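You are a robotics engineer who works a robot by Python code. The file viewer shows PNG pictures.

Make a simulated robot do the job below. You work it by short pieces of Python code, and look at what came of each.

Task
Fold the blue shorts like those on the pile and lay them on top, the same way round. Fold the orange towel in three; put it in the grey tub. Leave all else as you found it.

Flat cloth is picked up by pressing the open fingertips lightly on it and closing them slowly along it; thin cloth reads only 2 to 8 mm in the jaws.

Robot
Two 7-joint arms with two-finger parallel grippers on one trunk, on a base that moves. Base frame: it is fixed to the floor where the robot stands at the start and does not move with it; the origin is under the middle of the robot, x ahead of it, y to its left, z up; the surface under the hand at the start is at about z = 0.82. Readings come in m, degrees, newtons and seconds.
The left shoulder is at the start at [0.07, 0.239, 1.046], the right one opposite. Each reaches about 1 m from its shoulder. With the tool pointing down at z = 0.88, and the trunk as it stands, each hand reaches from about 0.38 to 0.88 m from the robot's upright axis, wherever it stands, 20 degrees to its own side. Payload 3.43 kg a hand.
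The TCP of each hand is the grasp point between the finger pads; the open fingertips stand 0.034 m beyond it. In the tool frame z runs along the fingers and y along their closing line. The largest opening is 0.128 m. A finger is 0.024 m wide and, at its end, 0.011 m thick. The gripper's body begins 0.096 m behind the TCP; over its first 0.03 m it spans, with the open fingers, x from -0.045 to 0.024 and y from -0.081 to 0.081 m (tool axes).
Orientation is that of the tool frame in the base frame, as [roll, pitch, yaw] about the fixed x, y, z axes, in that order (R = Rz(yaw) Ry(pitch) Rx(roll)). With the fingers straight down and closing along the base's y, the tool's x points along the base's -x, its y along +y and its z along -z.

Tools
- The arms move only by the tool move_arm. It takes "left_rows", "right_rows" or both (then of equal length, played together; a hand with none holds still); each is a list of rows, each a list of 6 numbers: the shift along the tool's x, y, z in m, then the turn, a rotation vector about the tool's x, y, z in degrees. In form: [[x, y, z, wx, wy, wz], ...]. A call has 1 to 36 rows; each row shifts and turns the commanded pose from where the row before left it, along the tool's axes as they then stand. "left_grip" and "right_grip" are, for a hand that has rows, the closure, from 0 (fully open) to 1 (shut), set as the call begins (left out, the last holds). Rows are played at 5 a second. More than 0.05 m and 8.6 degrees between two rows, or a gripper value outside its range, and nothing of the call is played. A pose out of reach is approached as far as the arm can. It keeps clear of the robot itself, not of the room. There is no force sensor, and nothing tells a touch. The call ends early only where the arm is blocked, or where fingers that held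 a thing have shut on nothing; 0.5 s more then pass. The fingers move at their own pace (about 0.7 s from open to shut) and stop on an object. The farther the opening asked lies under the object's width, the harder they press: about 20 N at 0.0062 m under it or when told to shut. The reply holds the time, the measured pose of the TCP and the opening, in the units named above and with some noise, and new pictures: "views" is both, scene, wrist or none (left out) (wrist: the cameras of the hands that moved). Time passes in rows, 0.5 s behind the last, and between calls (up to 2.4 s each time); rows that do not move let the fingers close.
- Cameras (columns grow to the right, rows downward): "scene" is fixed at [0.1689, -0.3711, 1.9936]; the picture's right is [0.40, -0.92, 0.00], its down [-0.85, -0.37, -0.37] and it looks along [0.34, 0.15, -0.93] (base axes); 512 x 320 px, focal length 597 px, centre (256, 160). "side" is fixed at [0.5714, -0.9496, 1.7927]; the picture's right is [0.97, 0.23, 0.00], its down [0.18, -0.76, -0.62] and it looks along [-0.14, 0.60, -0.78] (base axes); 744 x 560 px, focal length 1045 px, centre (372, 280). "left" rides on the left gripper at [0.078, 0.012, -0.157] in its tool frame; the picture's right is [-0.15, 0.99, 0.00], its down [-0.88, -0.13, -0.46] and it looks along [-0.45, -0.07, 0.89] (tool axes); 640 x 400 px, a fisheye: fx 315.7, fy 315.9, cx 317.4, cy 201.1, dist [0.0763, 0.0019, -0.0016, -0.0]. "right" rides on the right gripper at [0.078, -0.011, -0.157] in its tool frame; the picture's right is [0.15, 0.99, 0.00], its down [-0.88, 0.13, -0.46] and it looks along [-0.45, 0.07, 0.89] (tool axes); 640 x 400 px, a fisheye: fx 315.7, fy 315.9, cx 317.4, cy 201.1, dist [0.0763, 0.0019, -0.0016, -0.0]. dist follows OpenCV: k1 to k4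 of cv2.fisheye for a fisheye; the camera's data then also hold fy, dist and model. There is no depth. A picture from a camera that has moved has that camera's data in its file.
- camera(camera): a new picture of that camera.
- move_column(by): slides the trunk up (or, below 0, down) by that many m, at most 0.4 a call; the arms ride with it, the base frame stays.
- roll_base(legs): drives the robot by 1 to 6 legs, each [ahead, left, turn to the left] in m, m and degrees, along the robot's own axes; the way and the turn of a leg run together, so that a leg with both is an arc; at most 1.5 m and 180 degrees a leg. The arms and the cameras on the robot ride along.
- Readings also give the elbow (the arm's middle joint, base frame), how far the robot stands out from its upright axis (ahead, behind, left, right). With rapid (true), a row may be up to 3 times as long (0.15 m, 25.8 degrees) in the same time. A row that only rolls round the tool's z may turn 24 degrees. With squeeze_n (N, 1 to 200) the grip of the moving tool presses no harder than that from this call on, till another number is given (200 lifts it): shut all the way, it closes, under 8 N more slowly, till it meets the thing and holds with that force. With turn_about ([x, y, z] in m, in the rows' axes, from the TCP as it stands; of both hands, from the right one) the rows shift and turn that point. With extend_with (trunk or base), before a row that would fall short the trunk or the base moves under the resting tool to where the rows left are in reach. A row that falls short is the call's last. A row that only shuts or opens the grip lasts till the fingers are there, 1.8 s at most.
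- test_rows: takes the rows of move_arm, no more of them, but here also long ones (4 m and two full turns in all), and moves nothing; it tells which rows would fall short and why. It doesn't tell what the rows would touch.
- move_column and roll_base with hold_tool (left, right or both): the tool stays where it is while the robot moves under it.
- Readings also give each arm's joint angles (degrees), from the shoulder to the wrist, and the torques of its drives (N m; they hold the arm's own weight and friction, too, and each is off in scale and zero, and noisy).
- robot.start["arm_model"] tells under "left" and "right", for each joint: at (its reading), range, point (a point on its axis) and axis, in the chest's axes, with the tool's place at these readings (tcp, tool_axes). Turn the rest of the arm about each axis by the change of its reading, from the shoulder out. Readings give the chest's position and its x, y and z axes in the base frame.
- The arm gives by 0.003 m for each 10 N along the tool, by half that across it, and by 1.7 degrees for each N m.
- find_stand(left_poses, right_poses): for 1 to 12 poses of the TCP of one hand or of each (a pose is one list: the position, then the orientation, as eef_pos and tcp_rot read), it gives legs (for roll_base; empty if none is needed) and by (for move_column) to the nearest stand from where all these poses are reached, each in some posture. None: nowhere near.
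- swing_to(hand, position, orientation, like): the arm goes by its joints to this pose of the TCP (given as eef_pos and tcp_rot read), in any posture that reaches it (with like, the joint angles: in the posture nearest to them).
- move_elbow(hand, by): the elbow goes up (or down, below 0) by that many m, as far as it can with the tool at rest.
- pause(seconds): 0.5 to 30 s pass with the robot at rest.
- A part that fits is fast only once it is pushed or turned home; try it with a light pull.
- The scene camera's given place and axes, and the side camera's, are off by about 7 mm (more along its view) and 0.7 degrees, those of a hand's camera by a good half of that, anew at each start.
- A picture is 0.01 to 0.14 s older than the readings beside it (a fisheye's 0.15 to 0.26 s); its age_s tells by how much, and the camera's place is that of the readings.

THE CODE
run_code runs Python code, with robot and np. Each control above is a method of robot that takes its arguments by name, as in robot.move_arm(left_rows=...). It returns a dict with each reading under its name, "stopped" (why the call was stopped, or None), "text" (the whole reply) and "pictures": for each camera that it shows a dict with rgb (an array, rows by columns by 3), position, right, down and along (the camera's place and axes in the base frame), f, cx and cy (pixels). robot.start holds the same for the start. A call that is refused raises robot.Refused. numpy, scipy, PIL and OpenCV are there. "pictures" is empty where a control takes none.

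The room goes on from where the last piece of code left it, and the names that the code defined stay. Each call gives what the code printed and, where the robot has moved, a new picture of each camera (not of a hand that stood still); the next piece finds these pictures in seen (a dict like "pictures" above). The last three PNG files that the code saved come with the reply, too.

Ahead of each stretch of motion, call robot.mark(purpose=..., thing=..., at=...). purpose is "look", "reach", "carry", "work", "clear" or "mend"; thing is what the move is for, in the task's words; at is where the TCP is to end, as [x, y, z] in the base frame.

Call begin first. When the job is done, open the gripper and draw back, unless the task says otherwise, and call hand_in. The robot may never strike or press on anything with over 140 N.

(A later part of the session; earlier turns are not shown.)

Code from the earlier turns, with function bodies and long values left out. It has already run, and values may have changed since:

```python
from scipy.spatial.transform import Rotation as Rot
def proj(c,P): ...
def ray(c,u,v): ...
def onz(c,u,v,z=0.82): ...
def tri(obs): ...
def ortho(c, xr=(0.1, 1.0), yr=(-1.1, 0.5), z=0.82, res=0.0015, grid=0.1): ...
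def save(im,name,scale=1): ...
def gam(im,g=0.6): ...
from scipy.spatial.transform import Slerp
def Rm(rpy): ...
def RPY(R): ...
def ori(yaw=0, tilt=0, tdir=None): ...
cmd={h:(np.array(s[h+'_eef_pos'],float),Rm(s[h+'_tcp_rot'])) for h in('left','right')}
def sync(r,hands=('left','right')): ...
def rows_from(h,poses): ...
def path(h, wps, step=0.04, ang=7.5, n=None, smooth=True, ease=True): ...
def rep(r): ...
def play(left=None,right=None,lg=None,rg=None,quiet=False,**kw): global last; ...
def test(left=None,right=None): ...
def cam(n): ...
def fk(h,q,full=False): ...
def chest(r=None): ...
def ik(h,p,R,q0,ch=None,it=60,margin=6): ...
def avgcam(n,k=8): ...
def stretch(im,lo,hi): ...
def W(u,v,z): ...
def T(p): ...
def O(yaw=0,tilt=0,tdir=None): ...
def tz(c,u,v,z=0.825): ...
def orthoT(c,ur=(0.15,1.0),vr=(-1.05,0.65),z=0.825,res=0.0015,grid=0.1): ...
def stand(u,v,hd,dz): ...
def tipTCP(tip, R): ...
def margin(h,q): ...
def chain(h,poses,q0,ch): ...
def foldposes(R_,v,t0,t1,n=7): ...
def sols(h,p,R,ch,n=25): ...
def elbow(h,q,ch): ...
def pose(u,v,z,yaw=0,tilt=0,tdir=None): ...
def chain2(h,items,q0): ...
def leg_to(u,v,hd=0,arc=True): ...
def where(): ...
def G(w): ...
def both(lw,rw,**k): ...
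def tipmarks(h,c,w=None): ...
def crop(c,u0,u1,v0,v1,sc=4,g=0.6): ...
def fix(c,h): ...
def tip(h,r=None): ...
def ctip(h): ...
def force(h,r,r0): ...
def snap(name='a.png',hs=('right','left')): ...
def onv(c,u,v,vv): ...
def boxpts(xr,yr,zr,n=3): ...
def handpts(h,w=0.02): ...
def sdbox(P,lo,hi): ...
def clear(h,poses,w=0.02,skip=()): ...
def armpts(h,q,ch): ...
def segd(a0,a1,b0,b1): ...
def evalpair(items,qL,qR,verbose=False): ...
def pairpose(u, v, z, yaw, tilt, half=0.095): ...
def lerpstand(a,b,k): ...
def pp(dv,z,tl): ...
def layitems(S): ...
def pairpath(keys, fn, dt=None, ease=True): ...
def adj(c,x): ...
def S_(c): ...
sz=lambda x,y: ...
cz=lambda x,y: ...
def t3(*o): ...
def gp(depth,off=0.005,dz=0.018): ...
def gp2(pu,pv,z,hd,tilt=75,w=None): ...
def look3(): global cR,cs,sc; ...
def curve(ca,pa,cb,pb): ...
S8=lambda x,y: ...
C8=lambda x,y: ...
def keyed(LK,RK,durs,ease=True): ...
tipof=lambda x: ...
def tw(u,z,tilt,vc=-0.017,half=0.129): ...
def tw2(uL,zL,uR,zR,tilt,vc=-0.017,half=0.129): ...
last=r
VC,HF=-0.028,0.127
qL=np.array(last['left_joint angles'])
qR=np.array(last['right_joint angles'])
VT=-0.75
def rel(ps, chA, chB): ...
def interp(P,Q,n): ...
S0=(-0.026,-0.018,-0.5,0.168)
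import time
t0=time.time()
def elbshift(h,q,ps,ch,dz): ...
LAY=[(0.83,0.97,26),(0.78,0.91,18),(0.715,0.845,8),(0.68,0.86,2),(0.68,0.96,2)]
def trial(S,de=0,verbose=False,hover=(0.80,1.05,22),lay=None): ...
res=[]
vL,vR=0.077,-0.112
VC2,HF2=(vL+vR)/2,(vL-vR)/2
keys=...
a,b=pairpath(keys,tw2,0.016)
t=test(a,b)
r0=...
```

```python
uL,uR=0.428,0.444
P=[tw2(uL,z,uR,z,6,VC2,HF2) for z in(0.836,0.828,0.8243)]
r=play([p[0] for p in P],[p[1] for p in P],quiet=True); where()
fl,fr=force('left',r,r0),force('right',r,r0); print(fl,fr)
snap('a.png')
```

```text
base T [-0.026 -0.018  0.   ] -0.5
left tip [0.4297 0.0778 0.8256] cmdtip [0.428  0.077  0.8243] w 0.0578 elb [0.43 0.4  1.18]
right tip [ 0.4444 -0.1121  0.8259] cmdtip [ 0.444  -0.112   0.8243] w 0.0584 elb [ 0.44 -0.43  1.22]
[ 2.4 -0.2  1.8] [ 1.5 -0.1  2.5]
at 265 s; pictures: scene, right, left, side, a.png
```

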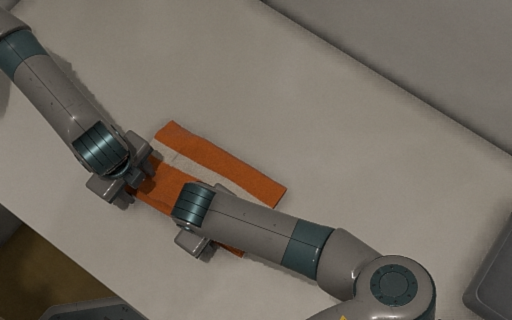

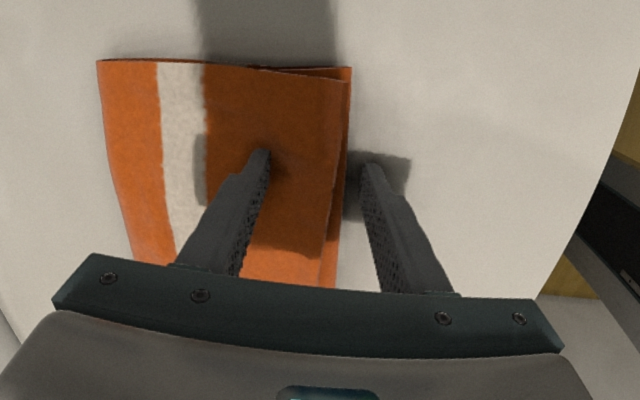

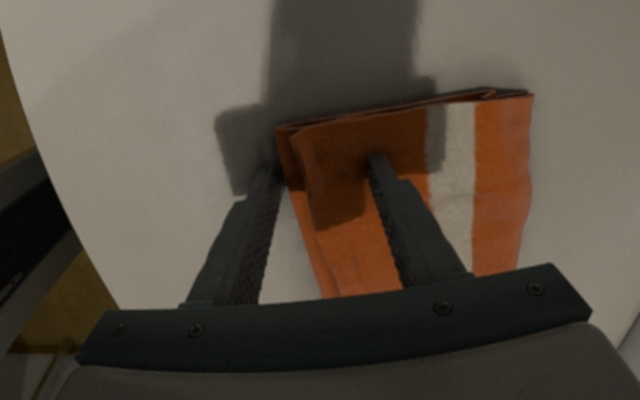

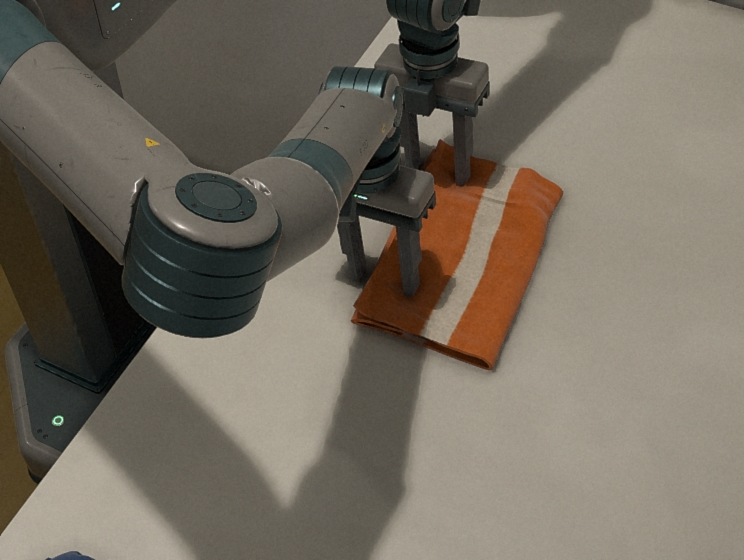

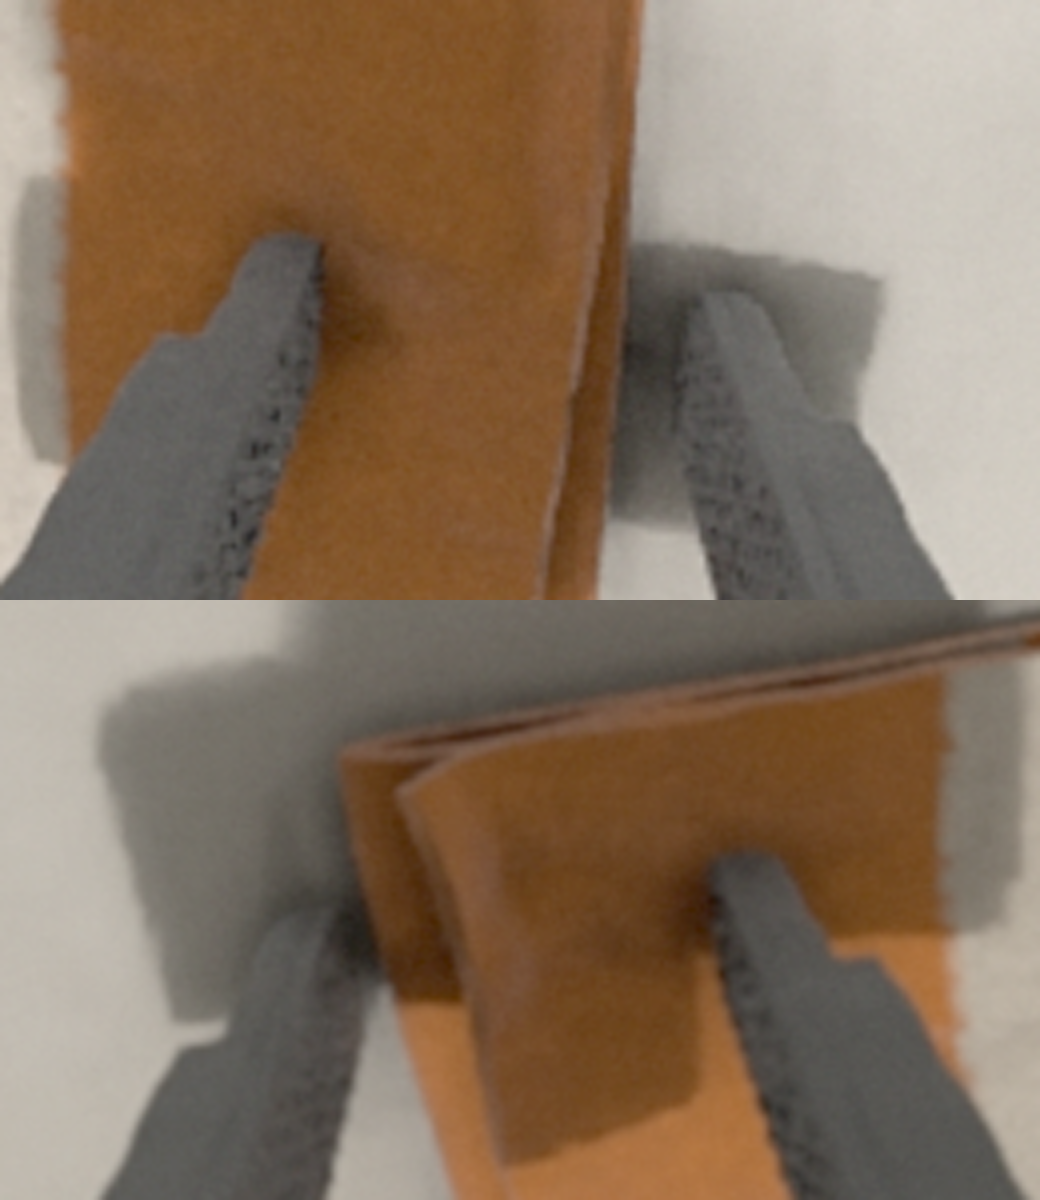

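```python
robot.mark(purpose="reach",thing="orange towel: pinch all three layers",at=list(map(float,tw2(uL+0.02,0.824,uR+0.02,0.824,9,VC2,HF2)[0][0])))
w0=0.058
for w,z,tl in((0.045,0.8228,7),(0.034,0.8232,8),(0.024,0.8235,9)):
    s=0.9*(w0-w)/2
    P=tw2(uL+s,z,uR+s,z,tl,VC2,HF2)
    r=play([P[0]],[P[1]],lg=G(w),rg=G(w),quiet=True)
    print(w,r['left_grip_width'],r['right_grip_width'],force('left',r,r0),force('right',r,r0))
snap('a.png')
```

```text
0.045 0.0445 0.0454 [-0.5 -2.1  3.3] [-1.  -0.4  6.2]
0.034 0.0332 0.0332 [-2.3 -1.8  5.5] [-0.3  1.   5.5]
0.024 0.0239 0.0241 [-1.6 -0.9  4.7] [-1.7  2.8  5.7]
at 268 s; pictures: scene, right, left, side, a.png
```

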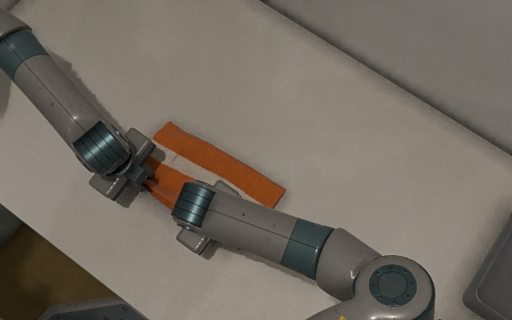

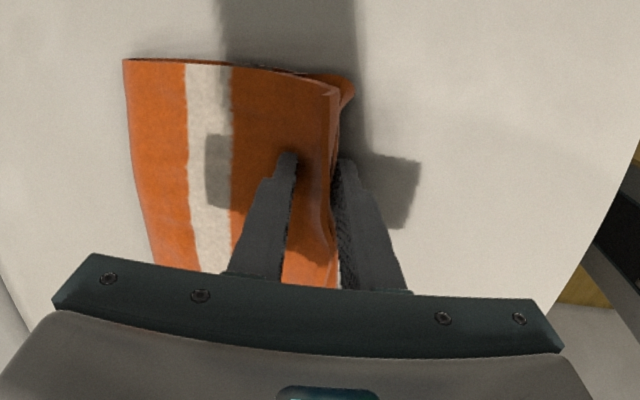

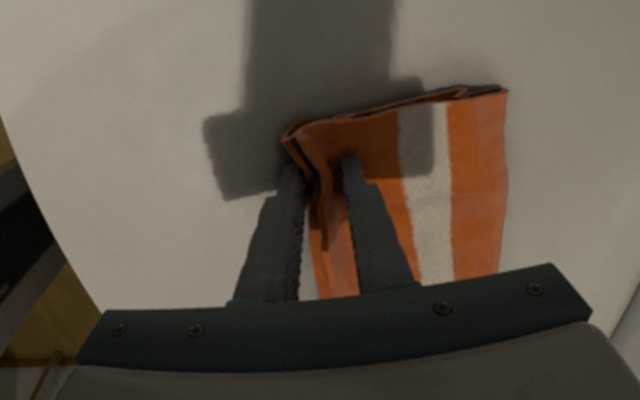

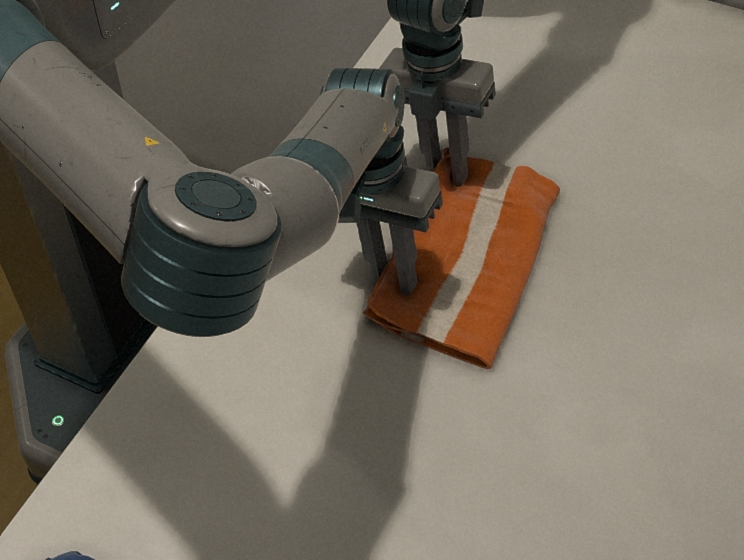

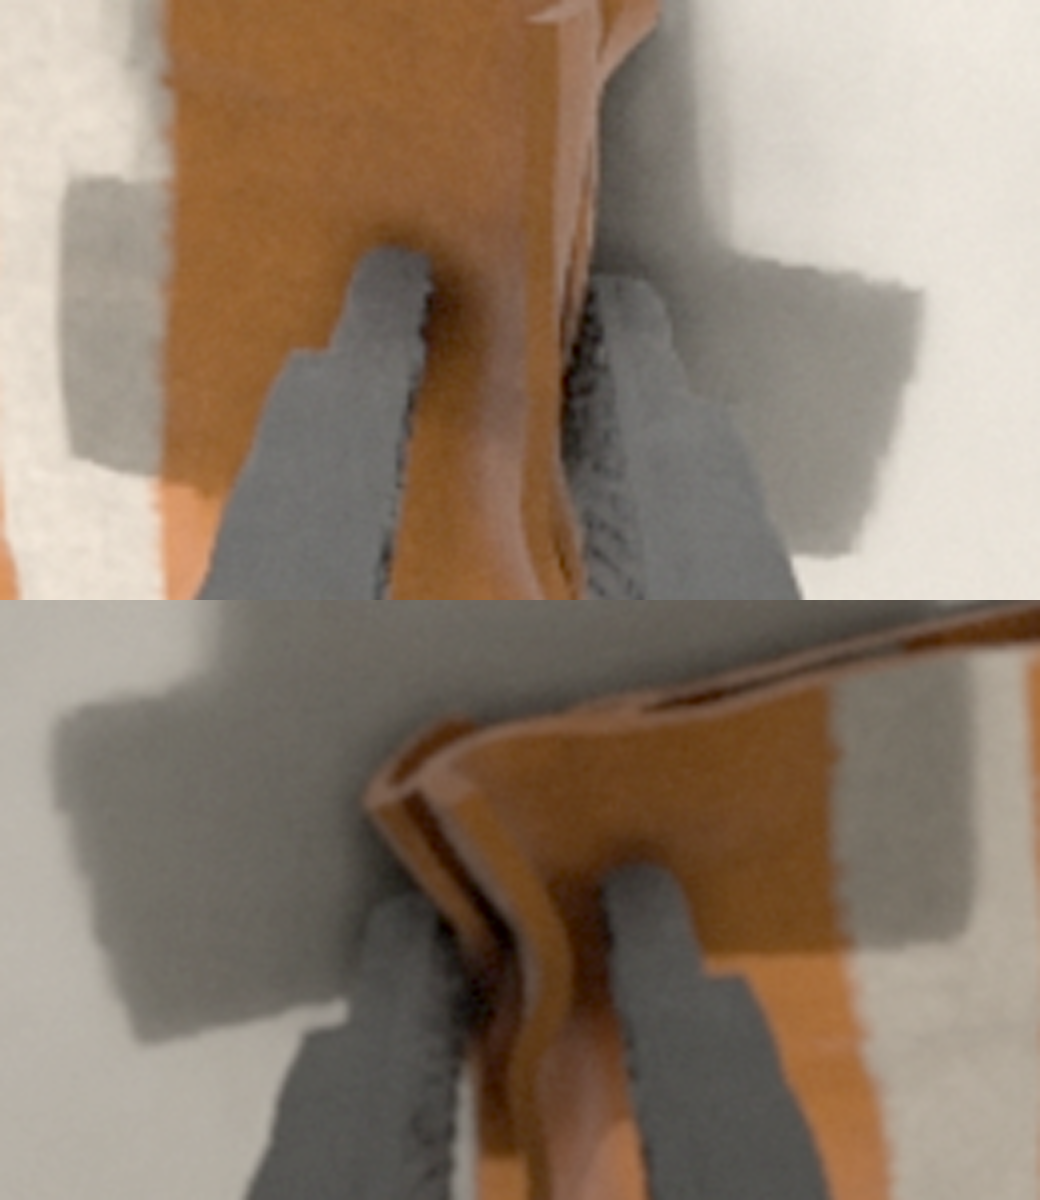

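```python
s=0.9*(w0-0.011)/2
P=tw2(uL+s,0.8243,uR+s,0.8243,9,VC2,HF2)
r=play([P[0]]*2,[P[1]]*2,lg=1.0,rg=1.0,quiet=True); where()
save(np.vstack([crop(cam(h),170,470,40,280,3) for h in('right','left')]),'a.png')
qL=np.array(last['left_joint angles']);qR=np.array(last['right_joint angles'])
DU=0.016
def tb(u,z,tilt,vc=-0.742,du=DU): return tw2(u-du/2,z,u+du/2,z,tilt,vc,HF2)
def trial2(S,verbose=False,carry=(0.72,1.06,12,-0.60),lay=None):
    A=stand(*S0); B=stand(*S,S0[3])
    st=tb(0.54,0.97,9,VC2); hv=tb(*carry)
    it=[(*tb(0.46,0.83,9,VC2),A),(*st,A)]
    it+=[(l,r_,A) for l,r_ in zip(interp(st[0],rel(hv[0],A,B),4),interp(st[1],rel(hv[1],A,B),4))]
    o1,q1,q2=evalpair(it,qL,qR,verbose)
    it=[(*tb(*k),B) for k in[carry,(0.77,1.05,18,-0.68),(0.80,1.03,22)]+(lay or LAY)]
    o2,q1,q2=evalpair(it,q1,q2,verbose)
    return o1,o2
for bu in(0.04,0.06,0.08):
  for bv in(-0.28,-0.30,-0.32,-0.34):
    for hd in(-25,-28,-31,-34):
        o1,o2=trial2((bu,bv,hd))
        if max(o1['err'],o2['err'])<0.002 and o2['wall']>0.13 and min(o1['m'],o2['m'])>12: print(bu,bv,hd,o1['m'],o2)
```

```text
base T [-0.026 -0.018  0.   ] -0.5
left tip [0.4505 0.0761 0.8274] cmdtip [0.4492 0.077  0.8243] w 0.0118 elb [0.43 0.4  1.18]
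right tip [ 0.4648 -0.1114  0.8283] cmdtip [ 0.4652 -0.112   0.8243] w 0.0107 elb [ 0.43 -0.43  1.22]
0.04 -0.34 -25 17.727 {'err': 0.0, 'm': 21.077, 'wall': 0.132, 'dd': 0.182, 'body': 0.548, 'ez': 1.178}
0.06 -0.28 -25 17.727 {'err': 0.0, 'm': 14.749, 'wall': 0.169, 'dd': 0.172, 'body': 0.515, 'ez': 1.174}
0.06 -0.3 -25 17.727 {'err': 0.0, 'm': 20.966, 'wall': 0.148, 'dd': 0.181, 'body': 0.528, 'ez': 1.178}
0.06 -0.32 -28 17.727 {'err': 0.0, 'm': 19.846, 'wall': 0.145, 'dd': 0.18, 'body': 0.545, 'ez': 1.177}
0.08 -0.28 -25 17.727 {'err': 0.0, 'm': 18.31, 'wall': 0.148, 'dd': 0.183, 'body': 0.519, 'ez': 1.176}
0.08 -0.28 -28 17.727 {'err': 0.0, 'm': 23.414, 'wall': 0.163, 'dd': 0.178, 'body': 0.535, 'ez': 1.178}
0.08 -0.3 -28 17.727 {'err': 0.0, 'm': 24.98, 'wall': 0.143, 'dd': 0.183, 'body': 0.546, 'ez': 1.181}
0.08 -0.3 -31 17.727 {'err': 0.0, 'm': 16.99, 'wall': 0.16, 'dd': 0.176, 'body': 0.537, 'ez': 1.175}
0.08 -0.32 -31 17.727 {'err': 0.0, 'm': 24.449, 'wall': 0.14, 'dd': 0.182, 'body': 0.546, 'ez': 1.178}
0.08 -0.34 -34 17.727 {'err': 0.0, 'm': 18.783, 'wall': 0.138, 'dd': 0.181, 'body': 0.521, 'ez': 1.175}
at 269 s; pictures: scene, right, left, side, a.png
```

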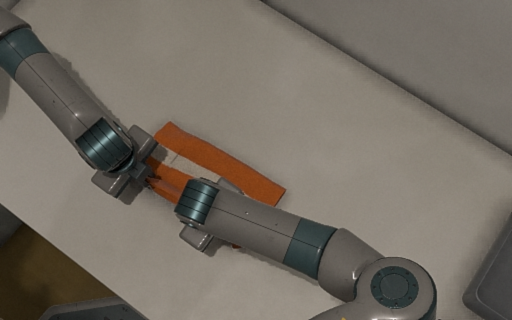

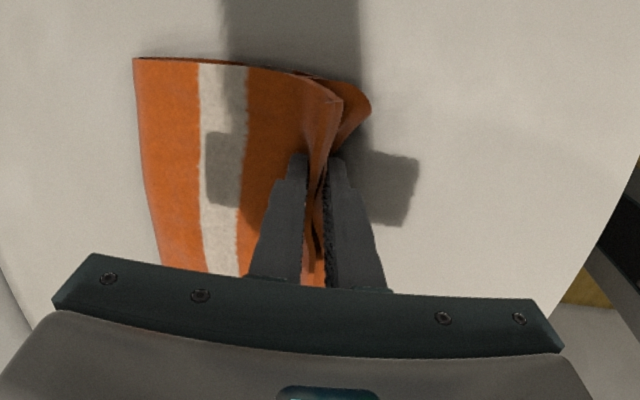

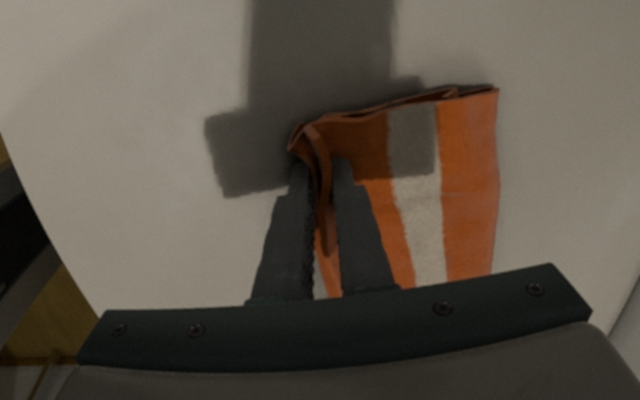

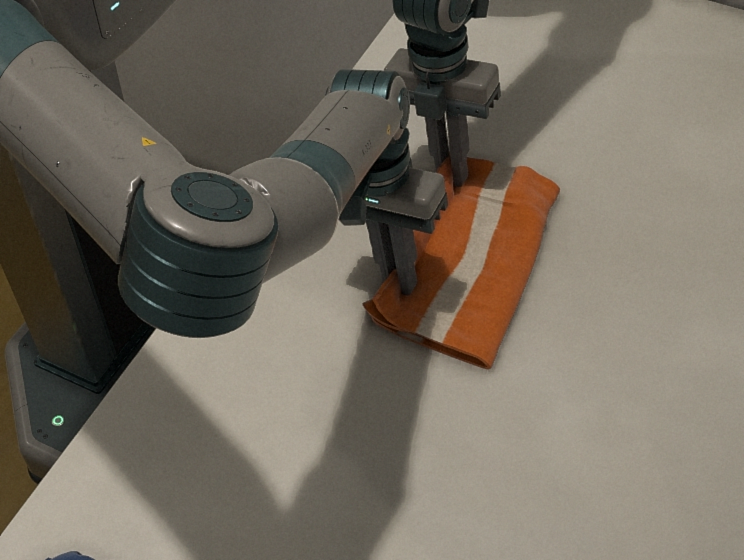

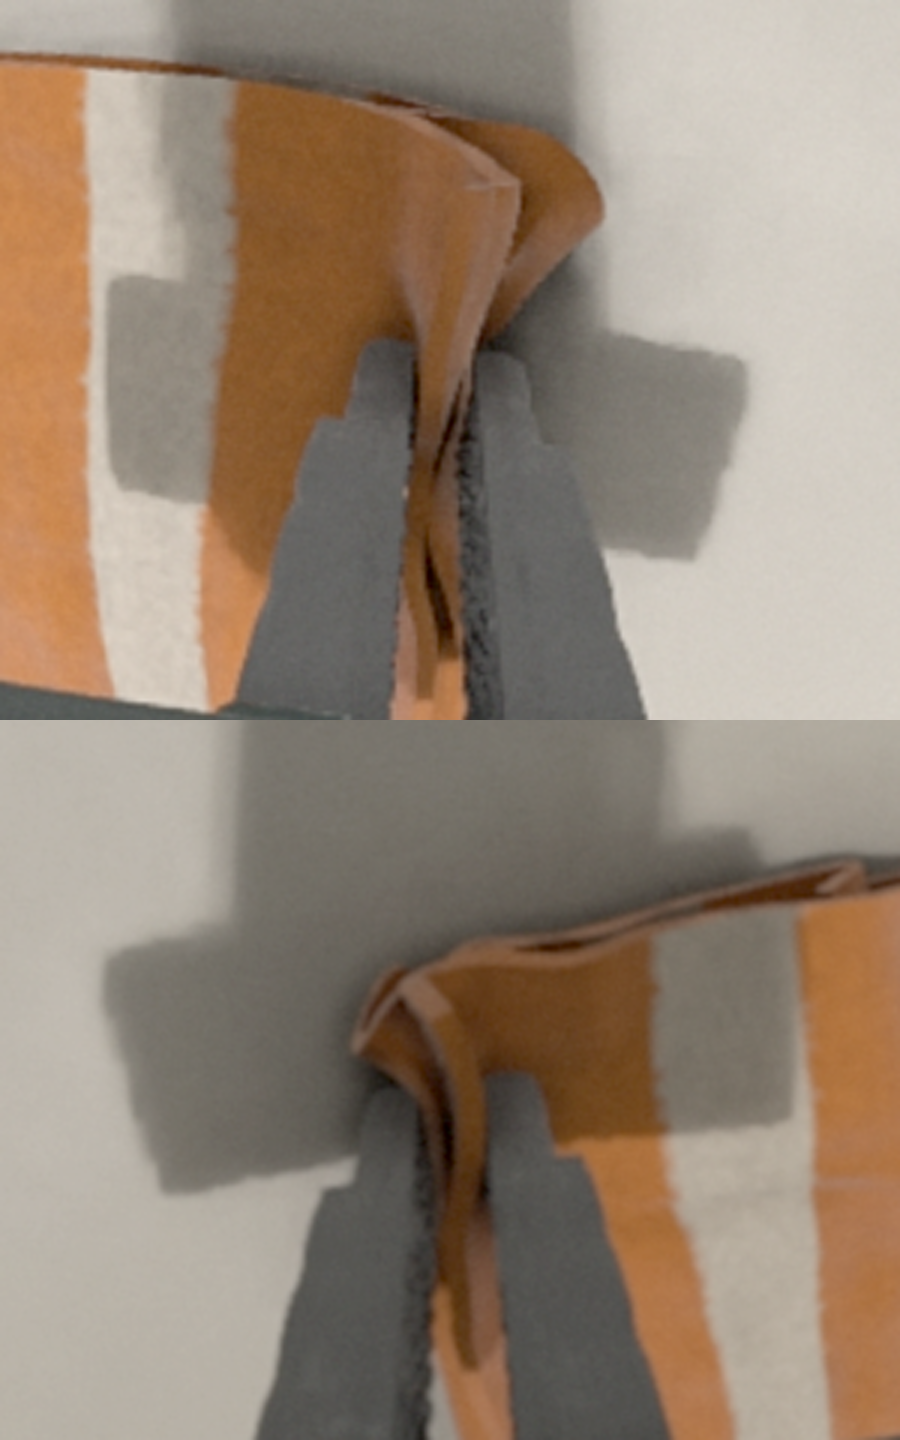

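```python
SB=(0.07,-0.295,-27); A=chest(); B=stand(*SB,S0[3])
def pp(u,v,z,yaw,tilt,du=DU):
    a_=np.radians(yaw); f=np.array([np.cos(a_),np.sin(a_)]); l=np.array([-f[1],f[0]])
    pl=np.array([u,v])-du/2*f+HF2*l; pr=np.array([u,v])+du/2*f-HF2*l
    return pose(*pl,z,-90+yaw,tilt,yaw),pose(*pr,z,90+yaw,tilt,yaw)
d=Rot.from_euler('z',S0[2]-SB[2],degrees=True).apply([0.72-SB[0],-0.60-SB[1],0])
cu,cv=S0[0]+d[0],S0[1]+d[1]; cy=S0[2]-SB[2]; print(cu,cv,cy)
c0=(ctip('left')+ctip('right'))/2
keys=[(c0[0],c0[1],c0[2],0,9),(0.478,VC2,0.895,0,9),(0.535,VC2,0.975,3,10),(0.62,(VC2+cv)/2,1.04,15,11),(cu,cv,1.06,cy,12)]
a,b=pairpath(keys,pp,0.026)
t=test(a,b); print(len(a),t, clear('left',a[3:]),clear('right',b[3:]))
print([ (T(x[0])-T(y[0])).round(4) for x,y in zip(pp(*keys[0]),(cmd['left'],cmd['right']))],[np.degrees((x[1].inv()*y[1]).magnitude()) for x,y in zip(pp(*keys[0]),(cmd['left'],cmd['right']))])
if t.startswith('every'):
    robot.mark(purpose="carry",thing="orange towel: to the grey tub",at=list(map(float,tb(0.715,0.845,8)[0][0])))
    r=play(a,b,quiet=True); where()
```

```text
0.6917976680398079 -0.0009264017672419786 26.5
15 every row is in reach {} {}
[array([ 0., -0.,  0.]), array([ 0., -0.,  0.])] [np.float64(0.0), np.float64(0.0)]
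base T [-0.026 -0.018  0.   ] -0.5
left tip [0.6442 0.0809 1.0596] cmdtip [0.6425 0.0801 1.06  ] w 0.0103 elb [0.44 0.36 1.32]
right tip [ 0.7414 -0.0816  1.0592] cmdtip [ 0.7411 -0.0819  1.06  ] w 0.008 elb [ 0.45 -0.35  1.31]
at 273 s; pictures: scene, right, left, side
```

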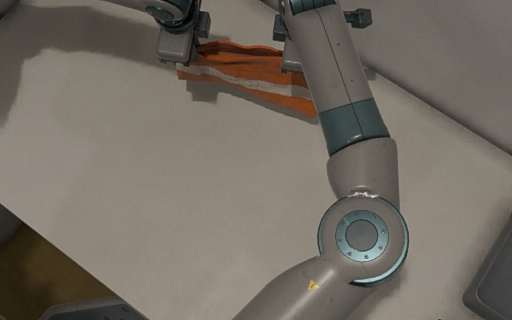

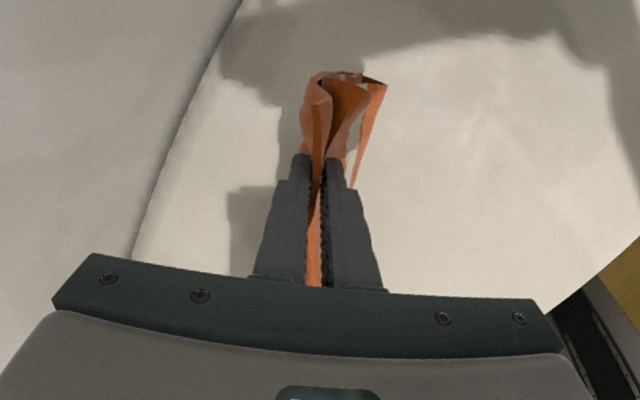

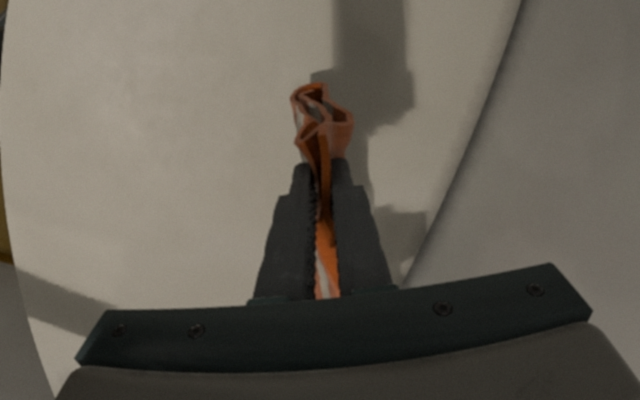

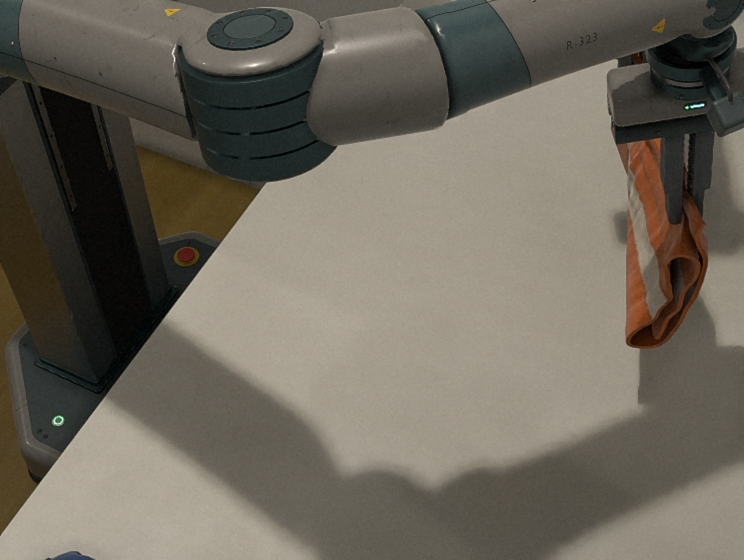

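```python
cs=avgcam('side',3); cr=fix(avgcam('right',2),'right'); cl=fix(avgcam('left',2),'left'); cc=S_(avgcam('scene',2))
save(np.hstack([crop(cs,600,744,130,370,4),crop(cr,270,410,40,280,4),crop(cl,260,400,40,280,4)]),'a.png')
print(t3((cs,632,344),(cr,386,84)), t3((cl,296,92),(cc,178,78)))
print(leg_to(*SB))
# clearances on the drive
qL=np.array(last['left_joint angles']);qR=np.array(last['right_joint angles'])
for k in np.linspace(0,1,5):
    ch=lerpstand(S0,(*SB,S0[3]),k); R_=armpts('right',qR,ch); print(k.round(2),'R elbow',R_[1].round(2),'tcp',R_[3].round(2),clear('right',[rel(cmd['right'],ch,stand(*S0))]))
```

```text
(array([ 0.736, -0.148,  0.93 ]), array([0.0021, 0.0021])) (array([0.631, 0.125, 0.945]), array([0.0013, 0.0013]))
[0.1603751470818033, -0.24812297642897846, -26.5]
0.0 R elbow [ 0.45 -0.35  1.31] tcp [ 0.73 -0.08  1.09] {}
0.25 R elbow [ 0.43 -0.47  1.31] tcp [ 0.74 -0.24  1.09] {}
0.5 R elbow [ 0.41 -0.58  1.31] tcp [ 0.74 -0.39  1.09] {}
0.75 R elbow [ 0.38 -0.7   1.31] tcp [ 0.73 -0.54  1.09] {}
1.0 R elbow [ 0.35 -0.8   1.31] tcp [ 0.72 -0.69  1.09] {}
at 276 s; pictures: a.png
```

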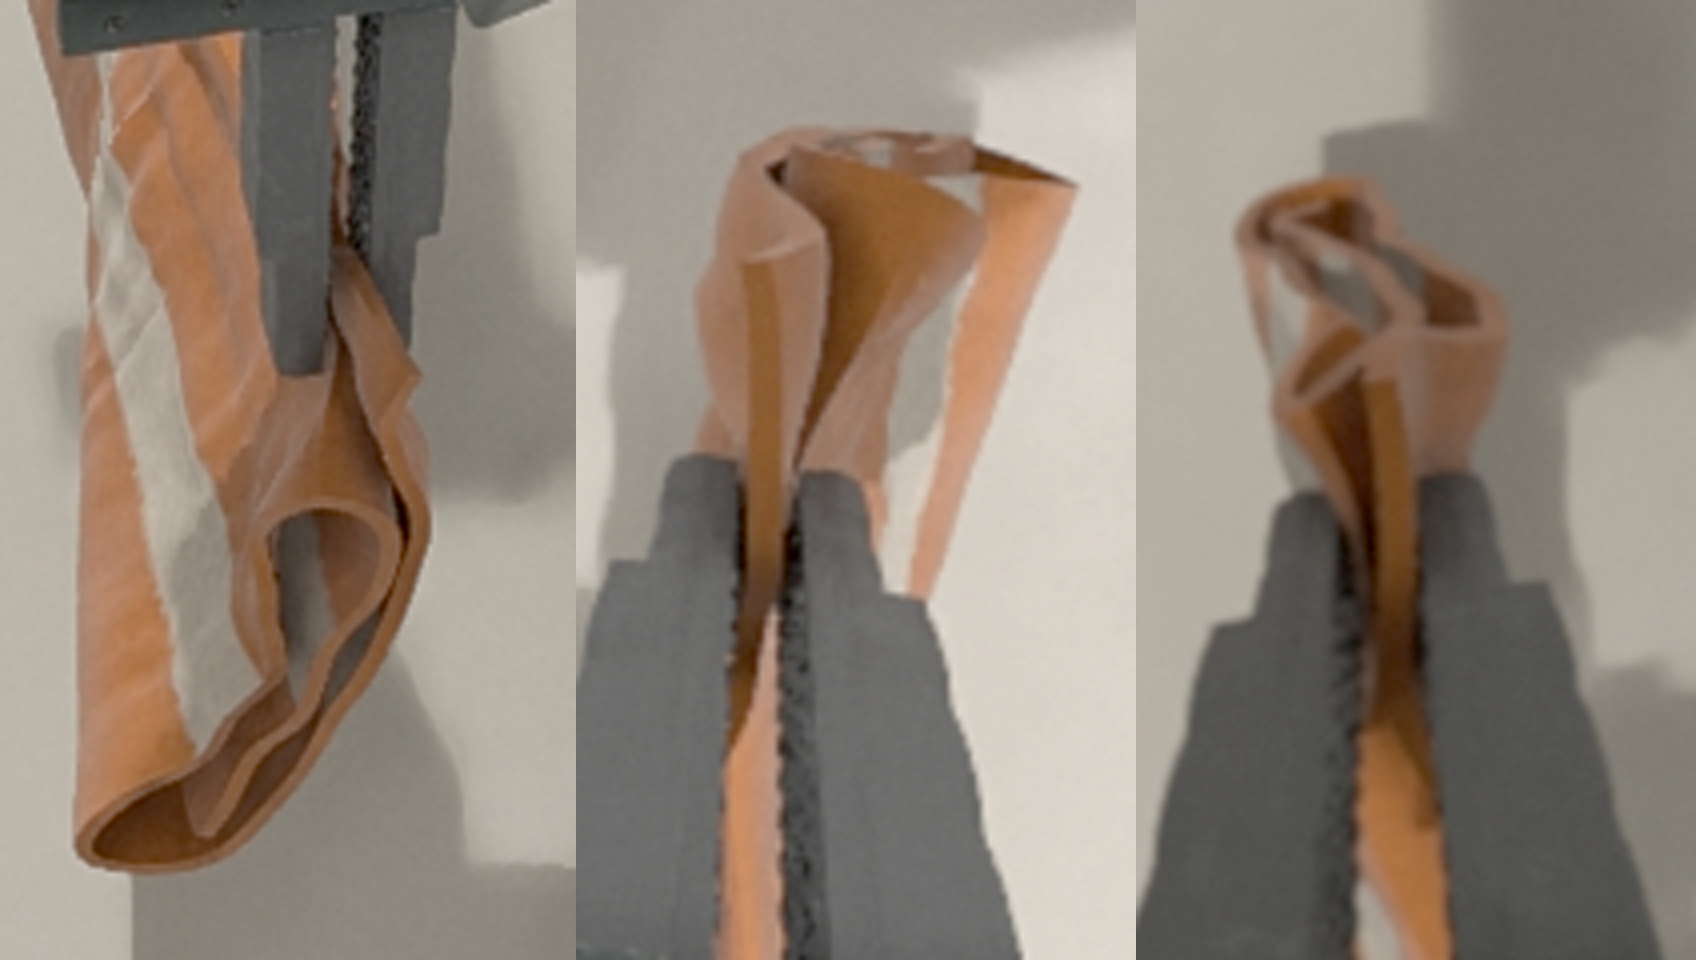

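```python
r=robot.roll_base(legs=[leg_to(*SB)]); last=r; sync(r); print(r['stopped']); where(); print(r['stands out'],r['left_grip_width'],r['right_grip_width'])
```

```text
None
base T [ 0.068 -0.299  0.   ] -27.3
left tip [ 0.7117 -0.5116  1.0593] cmdtip [ 0.7117 -0.5116  1.0593] w 0.0101 elb [ 0.65 -0.17  1.32]
right tip [ 0.7244 -0.7003  1.0594] cmdtip [ 0.7244 -0.7003  1.0594] w 0.0078 elb [ 0.34 -0.81  1.32]
[0.81, 0.3, 0.45, 0.41] 0.0101 0.0078
at 279 s; pictures: scene, right, left, side
```

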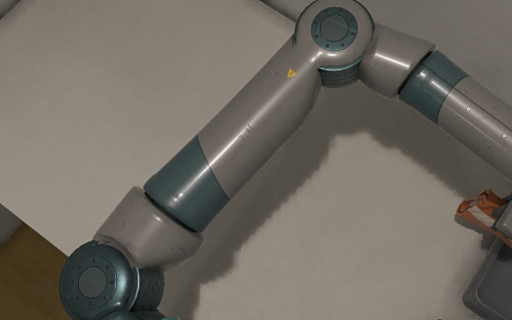

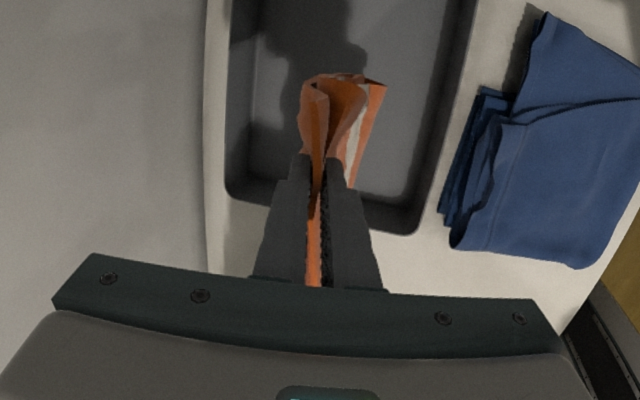

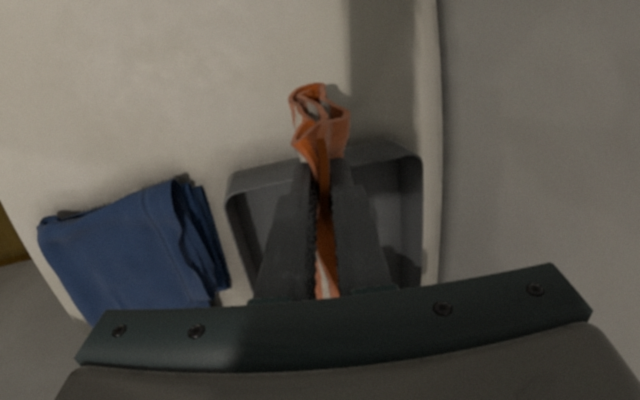

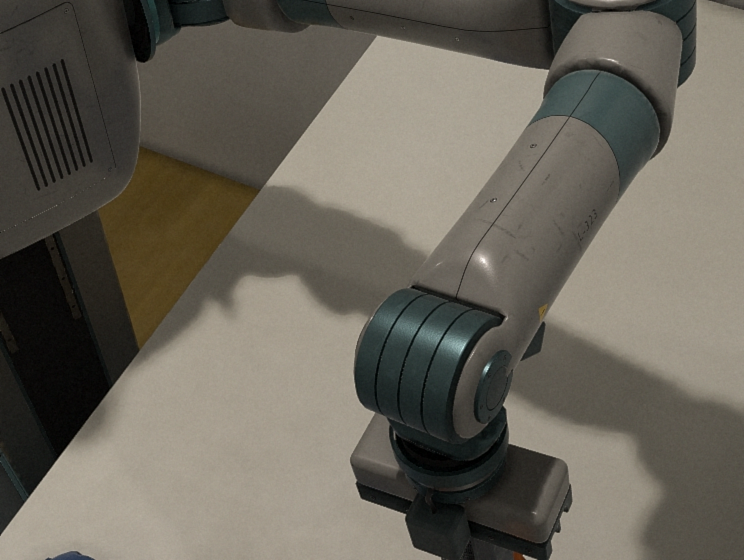

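```python
cr=fix(avgcam('right',3),'right'); cl=fix(avgcam('left',3),'left'); cc=S_(avgcam('scene',2))
cr1,cl1=cr,cl
o1=orthoT(cl,(0.55,0.98),(-1.0,-0.5),z=0.888,res=0.0006,grid=0.05)
o2=orthoT(cr,(0.55,0.98),(-1.0,-0.5),z=0.888,res=0.0006,grid=0.05)
save(np.hstack([gam(o1,0.5),gam(o2,0.5)]),'o.png')
save(np.vstack([crop(cr,190,640,0,290,3,0.55),crop(cl,10,460,70,340,3,0.5)]),'a.png')
```

```text
at 281 s; pictures: o.png, a.png
```

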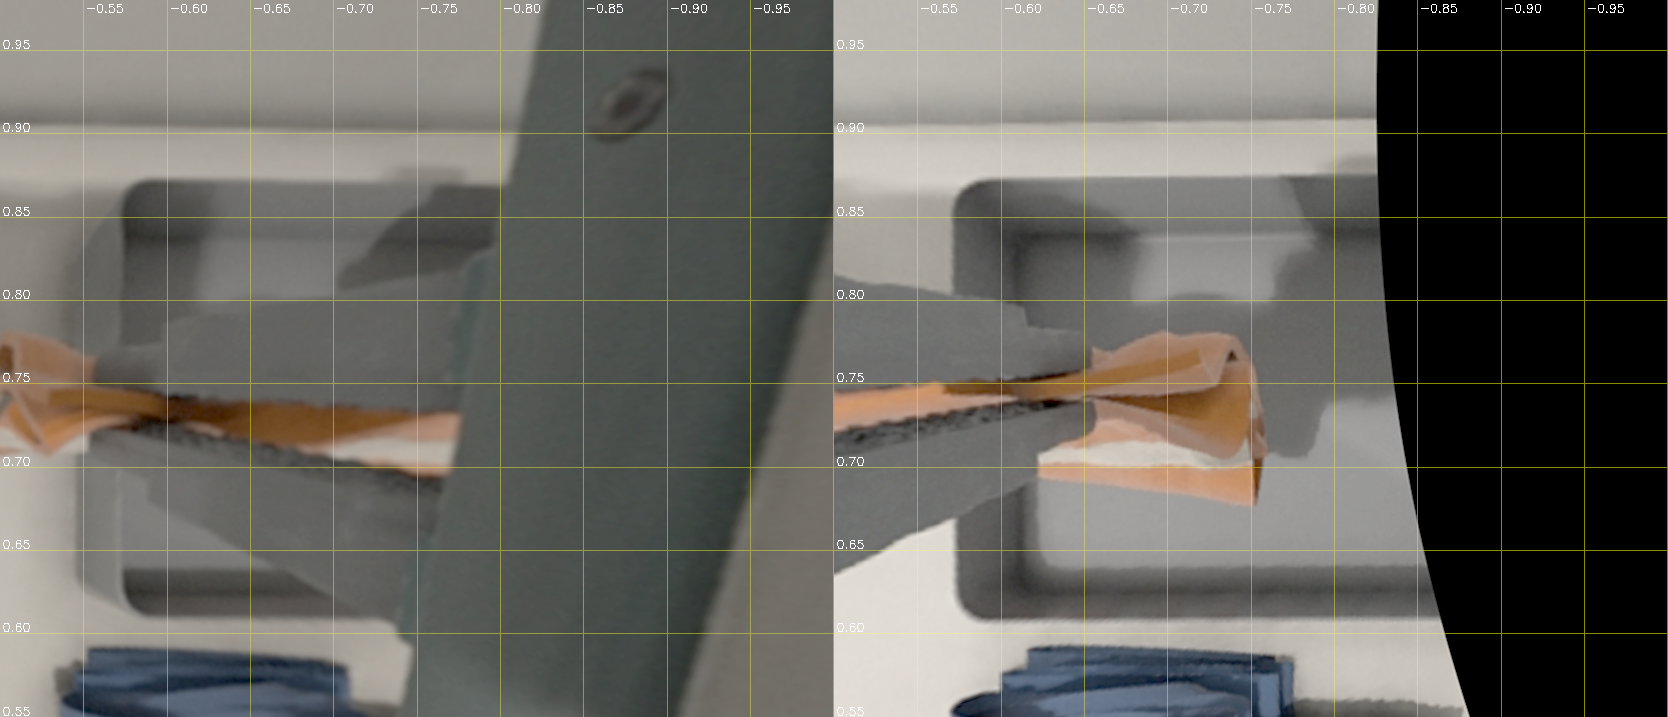

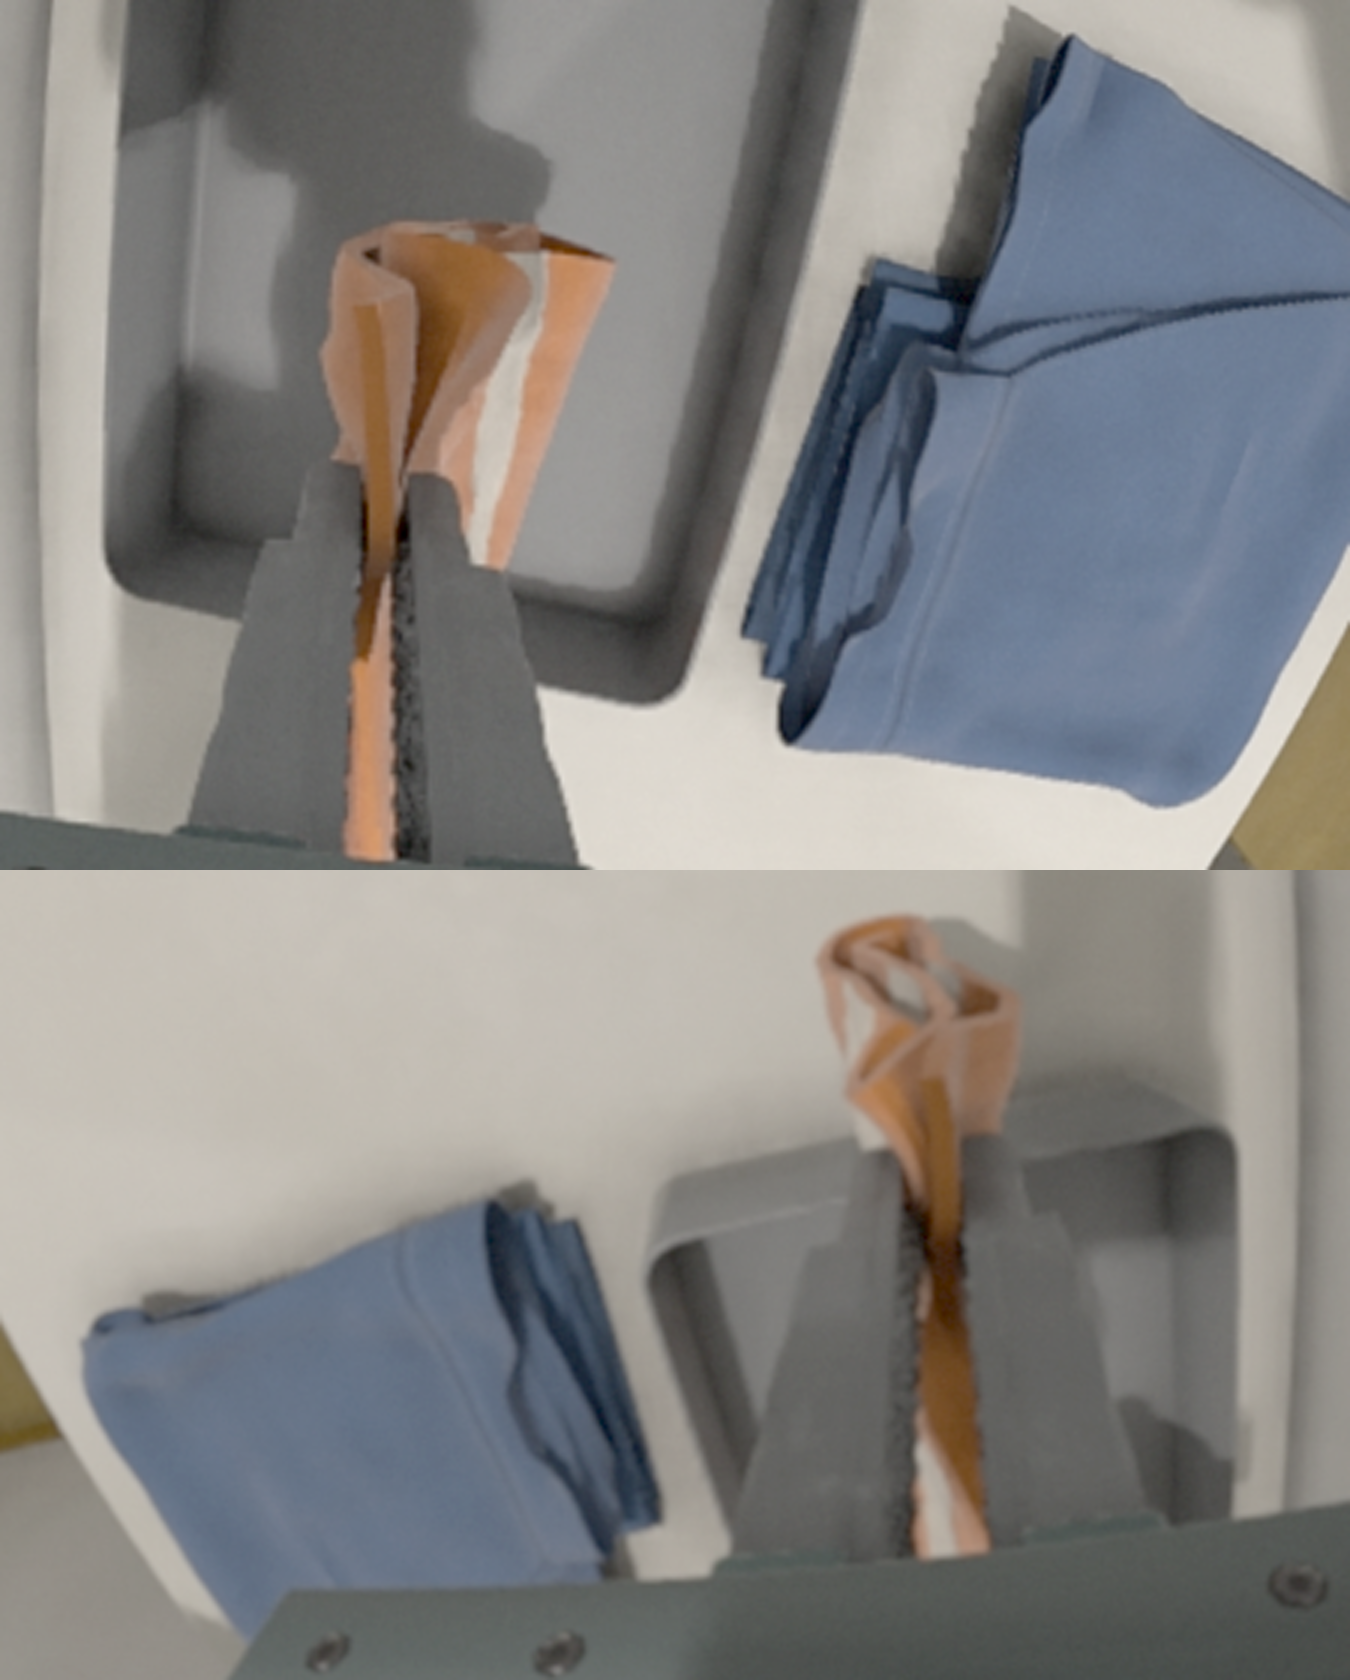

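```python
c0=(ctip('left')+ctip('right'))/2; print(c0)
keys=[(c0[0],c0[1],c0[2],-0.7,12),(0.775,-0.69,1.056,0,18),(0.815,-0.735,1.04,0,23),(0.835,-0.742,1.005,0,26)]
a,b=pairpath(keys,pp,0.022)
keys2=[(0.835,-0.742,1.005,0,26),(0.845,-0.742,0.965,0,28),(0.81,-0.742,0.945,0,25),(0.76,-0.742,0.908,0,20),(0.72,-0.742,0.865,0,16),(0.705,-0.742,0.842,0,12)]
a2,b2=pairpath(keys2,pp,0.016)
t=test(a+a2,b+b2); print(len(a),len(a2),t, clear('left',a+a2,skip=('tub',)),clear('right',b+b2,skip=('tub',)))
qL=np.array(last['left_joint angles']);qR=np.array(last['right_joint angles'])
print(evalpair([(x,y,chest()) for x,y in zip((a+a2)[::2],(b+b2)[::2])],qL,qR,True)[0])
```

```text
[ 0.71807026 -0.60596555  1.05938085]
10 14 every row is in reach {} {('cam', 'wallR'): (0.031, 9)}
  L [105.  21. -97.  89.  91. -90.   4.] [ 0.66 -0.19  1.32] R [103.  16. -98.  66.  99. -79. -68.] [ 0.35 -0.8   1.31] 0.0 0.19 0.58
  L [104.  17. -97.  82.  89. -89.   2.] [ 0.65 -0.22  1.32] R [102.  16. -98.  59.  98. -78. -74.] [ 0.35 -0.8   1.3 ] 0.0 0.19 0.58
  L [104.  11. -98.  72.  86. -88.  -2.] [ 0.64 -0.26  1.31] R [100.  14. -97.  48.  98. -75. -83.] [ 0.36 -0.79  1.29] 0.0 0.19 0.56
  L [ 102.    4. -100.   60.   83.  -85.   -7.] [ 0.62 -0.31  1.3 ] R [ 97.  10. -95.  34.  98. -72. -94.] [ 0.38 -0.77  1.27] 0.0 0.18 0.55
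  L [  99.    2. -102.   56.   79.  -82.   -8.] [ 0.61 -0.32  1.28] R [ 94.   7. -94.  26.  99. -68. -99.] [ 0.4  -0.75  1.25] 0.0 0.18 0.54
  L [  97.    2. -104.   55.   77.  -79.   -7.] [ 0.62 -0.32  1.26] R [  92.    5.  -93.   22.   99.  -64. -102.] [ 0.4  -0.74  1.23] 0.0 0.18 0.54
  L [  96.    2. -105.   55.   75.  -77.   -6.] [ 0.62 -0.33  1.25] R [  90.    6.  -93.   22.   98.  -61. -102.] [ 0.4  -0.74  1.21] 0.0 0.18 0.54
  L [  95.    3. -105.   59.   75.  -78.   -2.] [ 0.62 -0.32  1.24] R [ 90.  12. -96.  37.  96. -61. -94.] [ 0.37 -0.79  1.21] 0.0 0.18 0.55
  L [  93.    3. -104.   64.   77.  -79.    1.] [ 0.62 -0.32  1.23] R [ 90.  17. -98.  46.  95. -61. -88.] [ 0.35 -0.81  1.21] 0.0 0.19 0.55
  L [  92.    3. -104.   67.   77.  -79.    4.] [ 0.62 -0.32  1.22] R [  89.   20. -100.   53.   93.  -62.  -85.] [ 0.34 -0.83  1.2 ] 0.0 0.19 0.55
  L [  90.    3. -104.   69.   77.  -78.    6.] [ 0.62 -0.32  1.21] R [  88.   22. -101.   57.   93.  -62.  -82.] [ 0.32 -0.84  1.2 ] 0.0 0.19 0.55
  L [  88.    3. -104.   68.   79.  -77.    6.] [ 0.62 -0.32  1.19] R [  87.   22. -102.   57.   93.  -63.  -82.] [ 0.32 -0.84  1.19] 0.0 0.19 0.55
{'err': 0.0, 'm': 20.371, 'wall': 0.131, 'dd': 0.178, 'body': 0.543, 'ez': 1.187}
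at 281 s; pictures: scene, side
```

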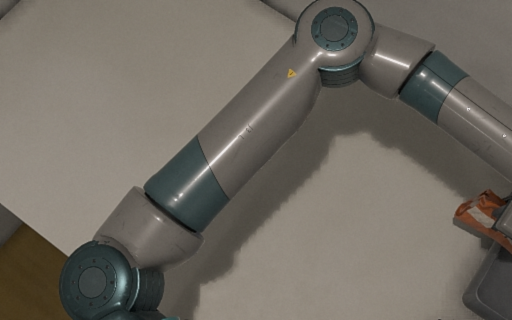

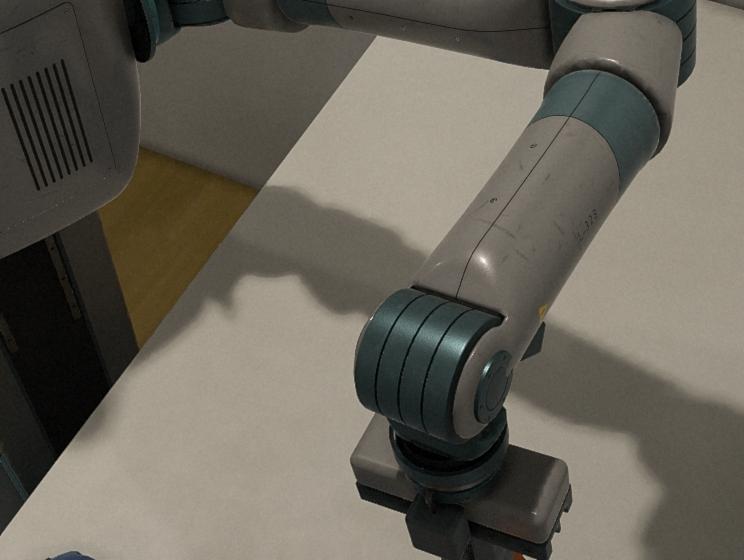

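```python
r=play(a,b,quiet=True); where(); print(r['stands out'])
cr=fix(avgcam('right',2),'right'); cl=fix(avgcam('left',2),'left')
save(np.vstack([crop(cr,190,560,0,290,3,0.55),crop(cl,80,450,20,310,3,0.5)]),'a.png')
o1=orthoT(cl,(0.55,0.98),(-1.0,-0.5),z=0.888,res=0.0006,grid=0.05)
o2=orthoT(cr,(0.55,0.98),(-1.0,-0.5),z=0.888,res=0.0006,grid=0.05)
save(np.hstack([gam(o1,0.5),gam(o2,0.5)]),'o.png')
```

```text
base T [ 0.068 -0.299  0.   ] -27.3
left tip [ 0.8263 -0.6483  1.0055] cmdtip [ 0.827  -0.6475  1.005 ] w 0.0099 elb [ 0.61 -0.32  1.27]
right tip [ 0.8443 -0.8377  1.0054] cmdtip [ 0.843  -0.8365  1.005 ] w 0.0076 elb [ 0.39 -0.75  1.24]
[0.96, 0.3, 0.31, 0.33]
at 284 s; pictures: scene, right, left, side, a.png, o.png
```

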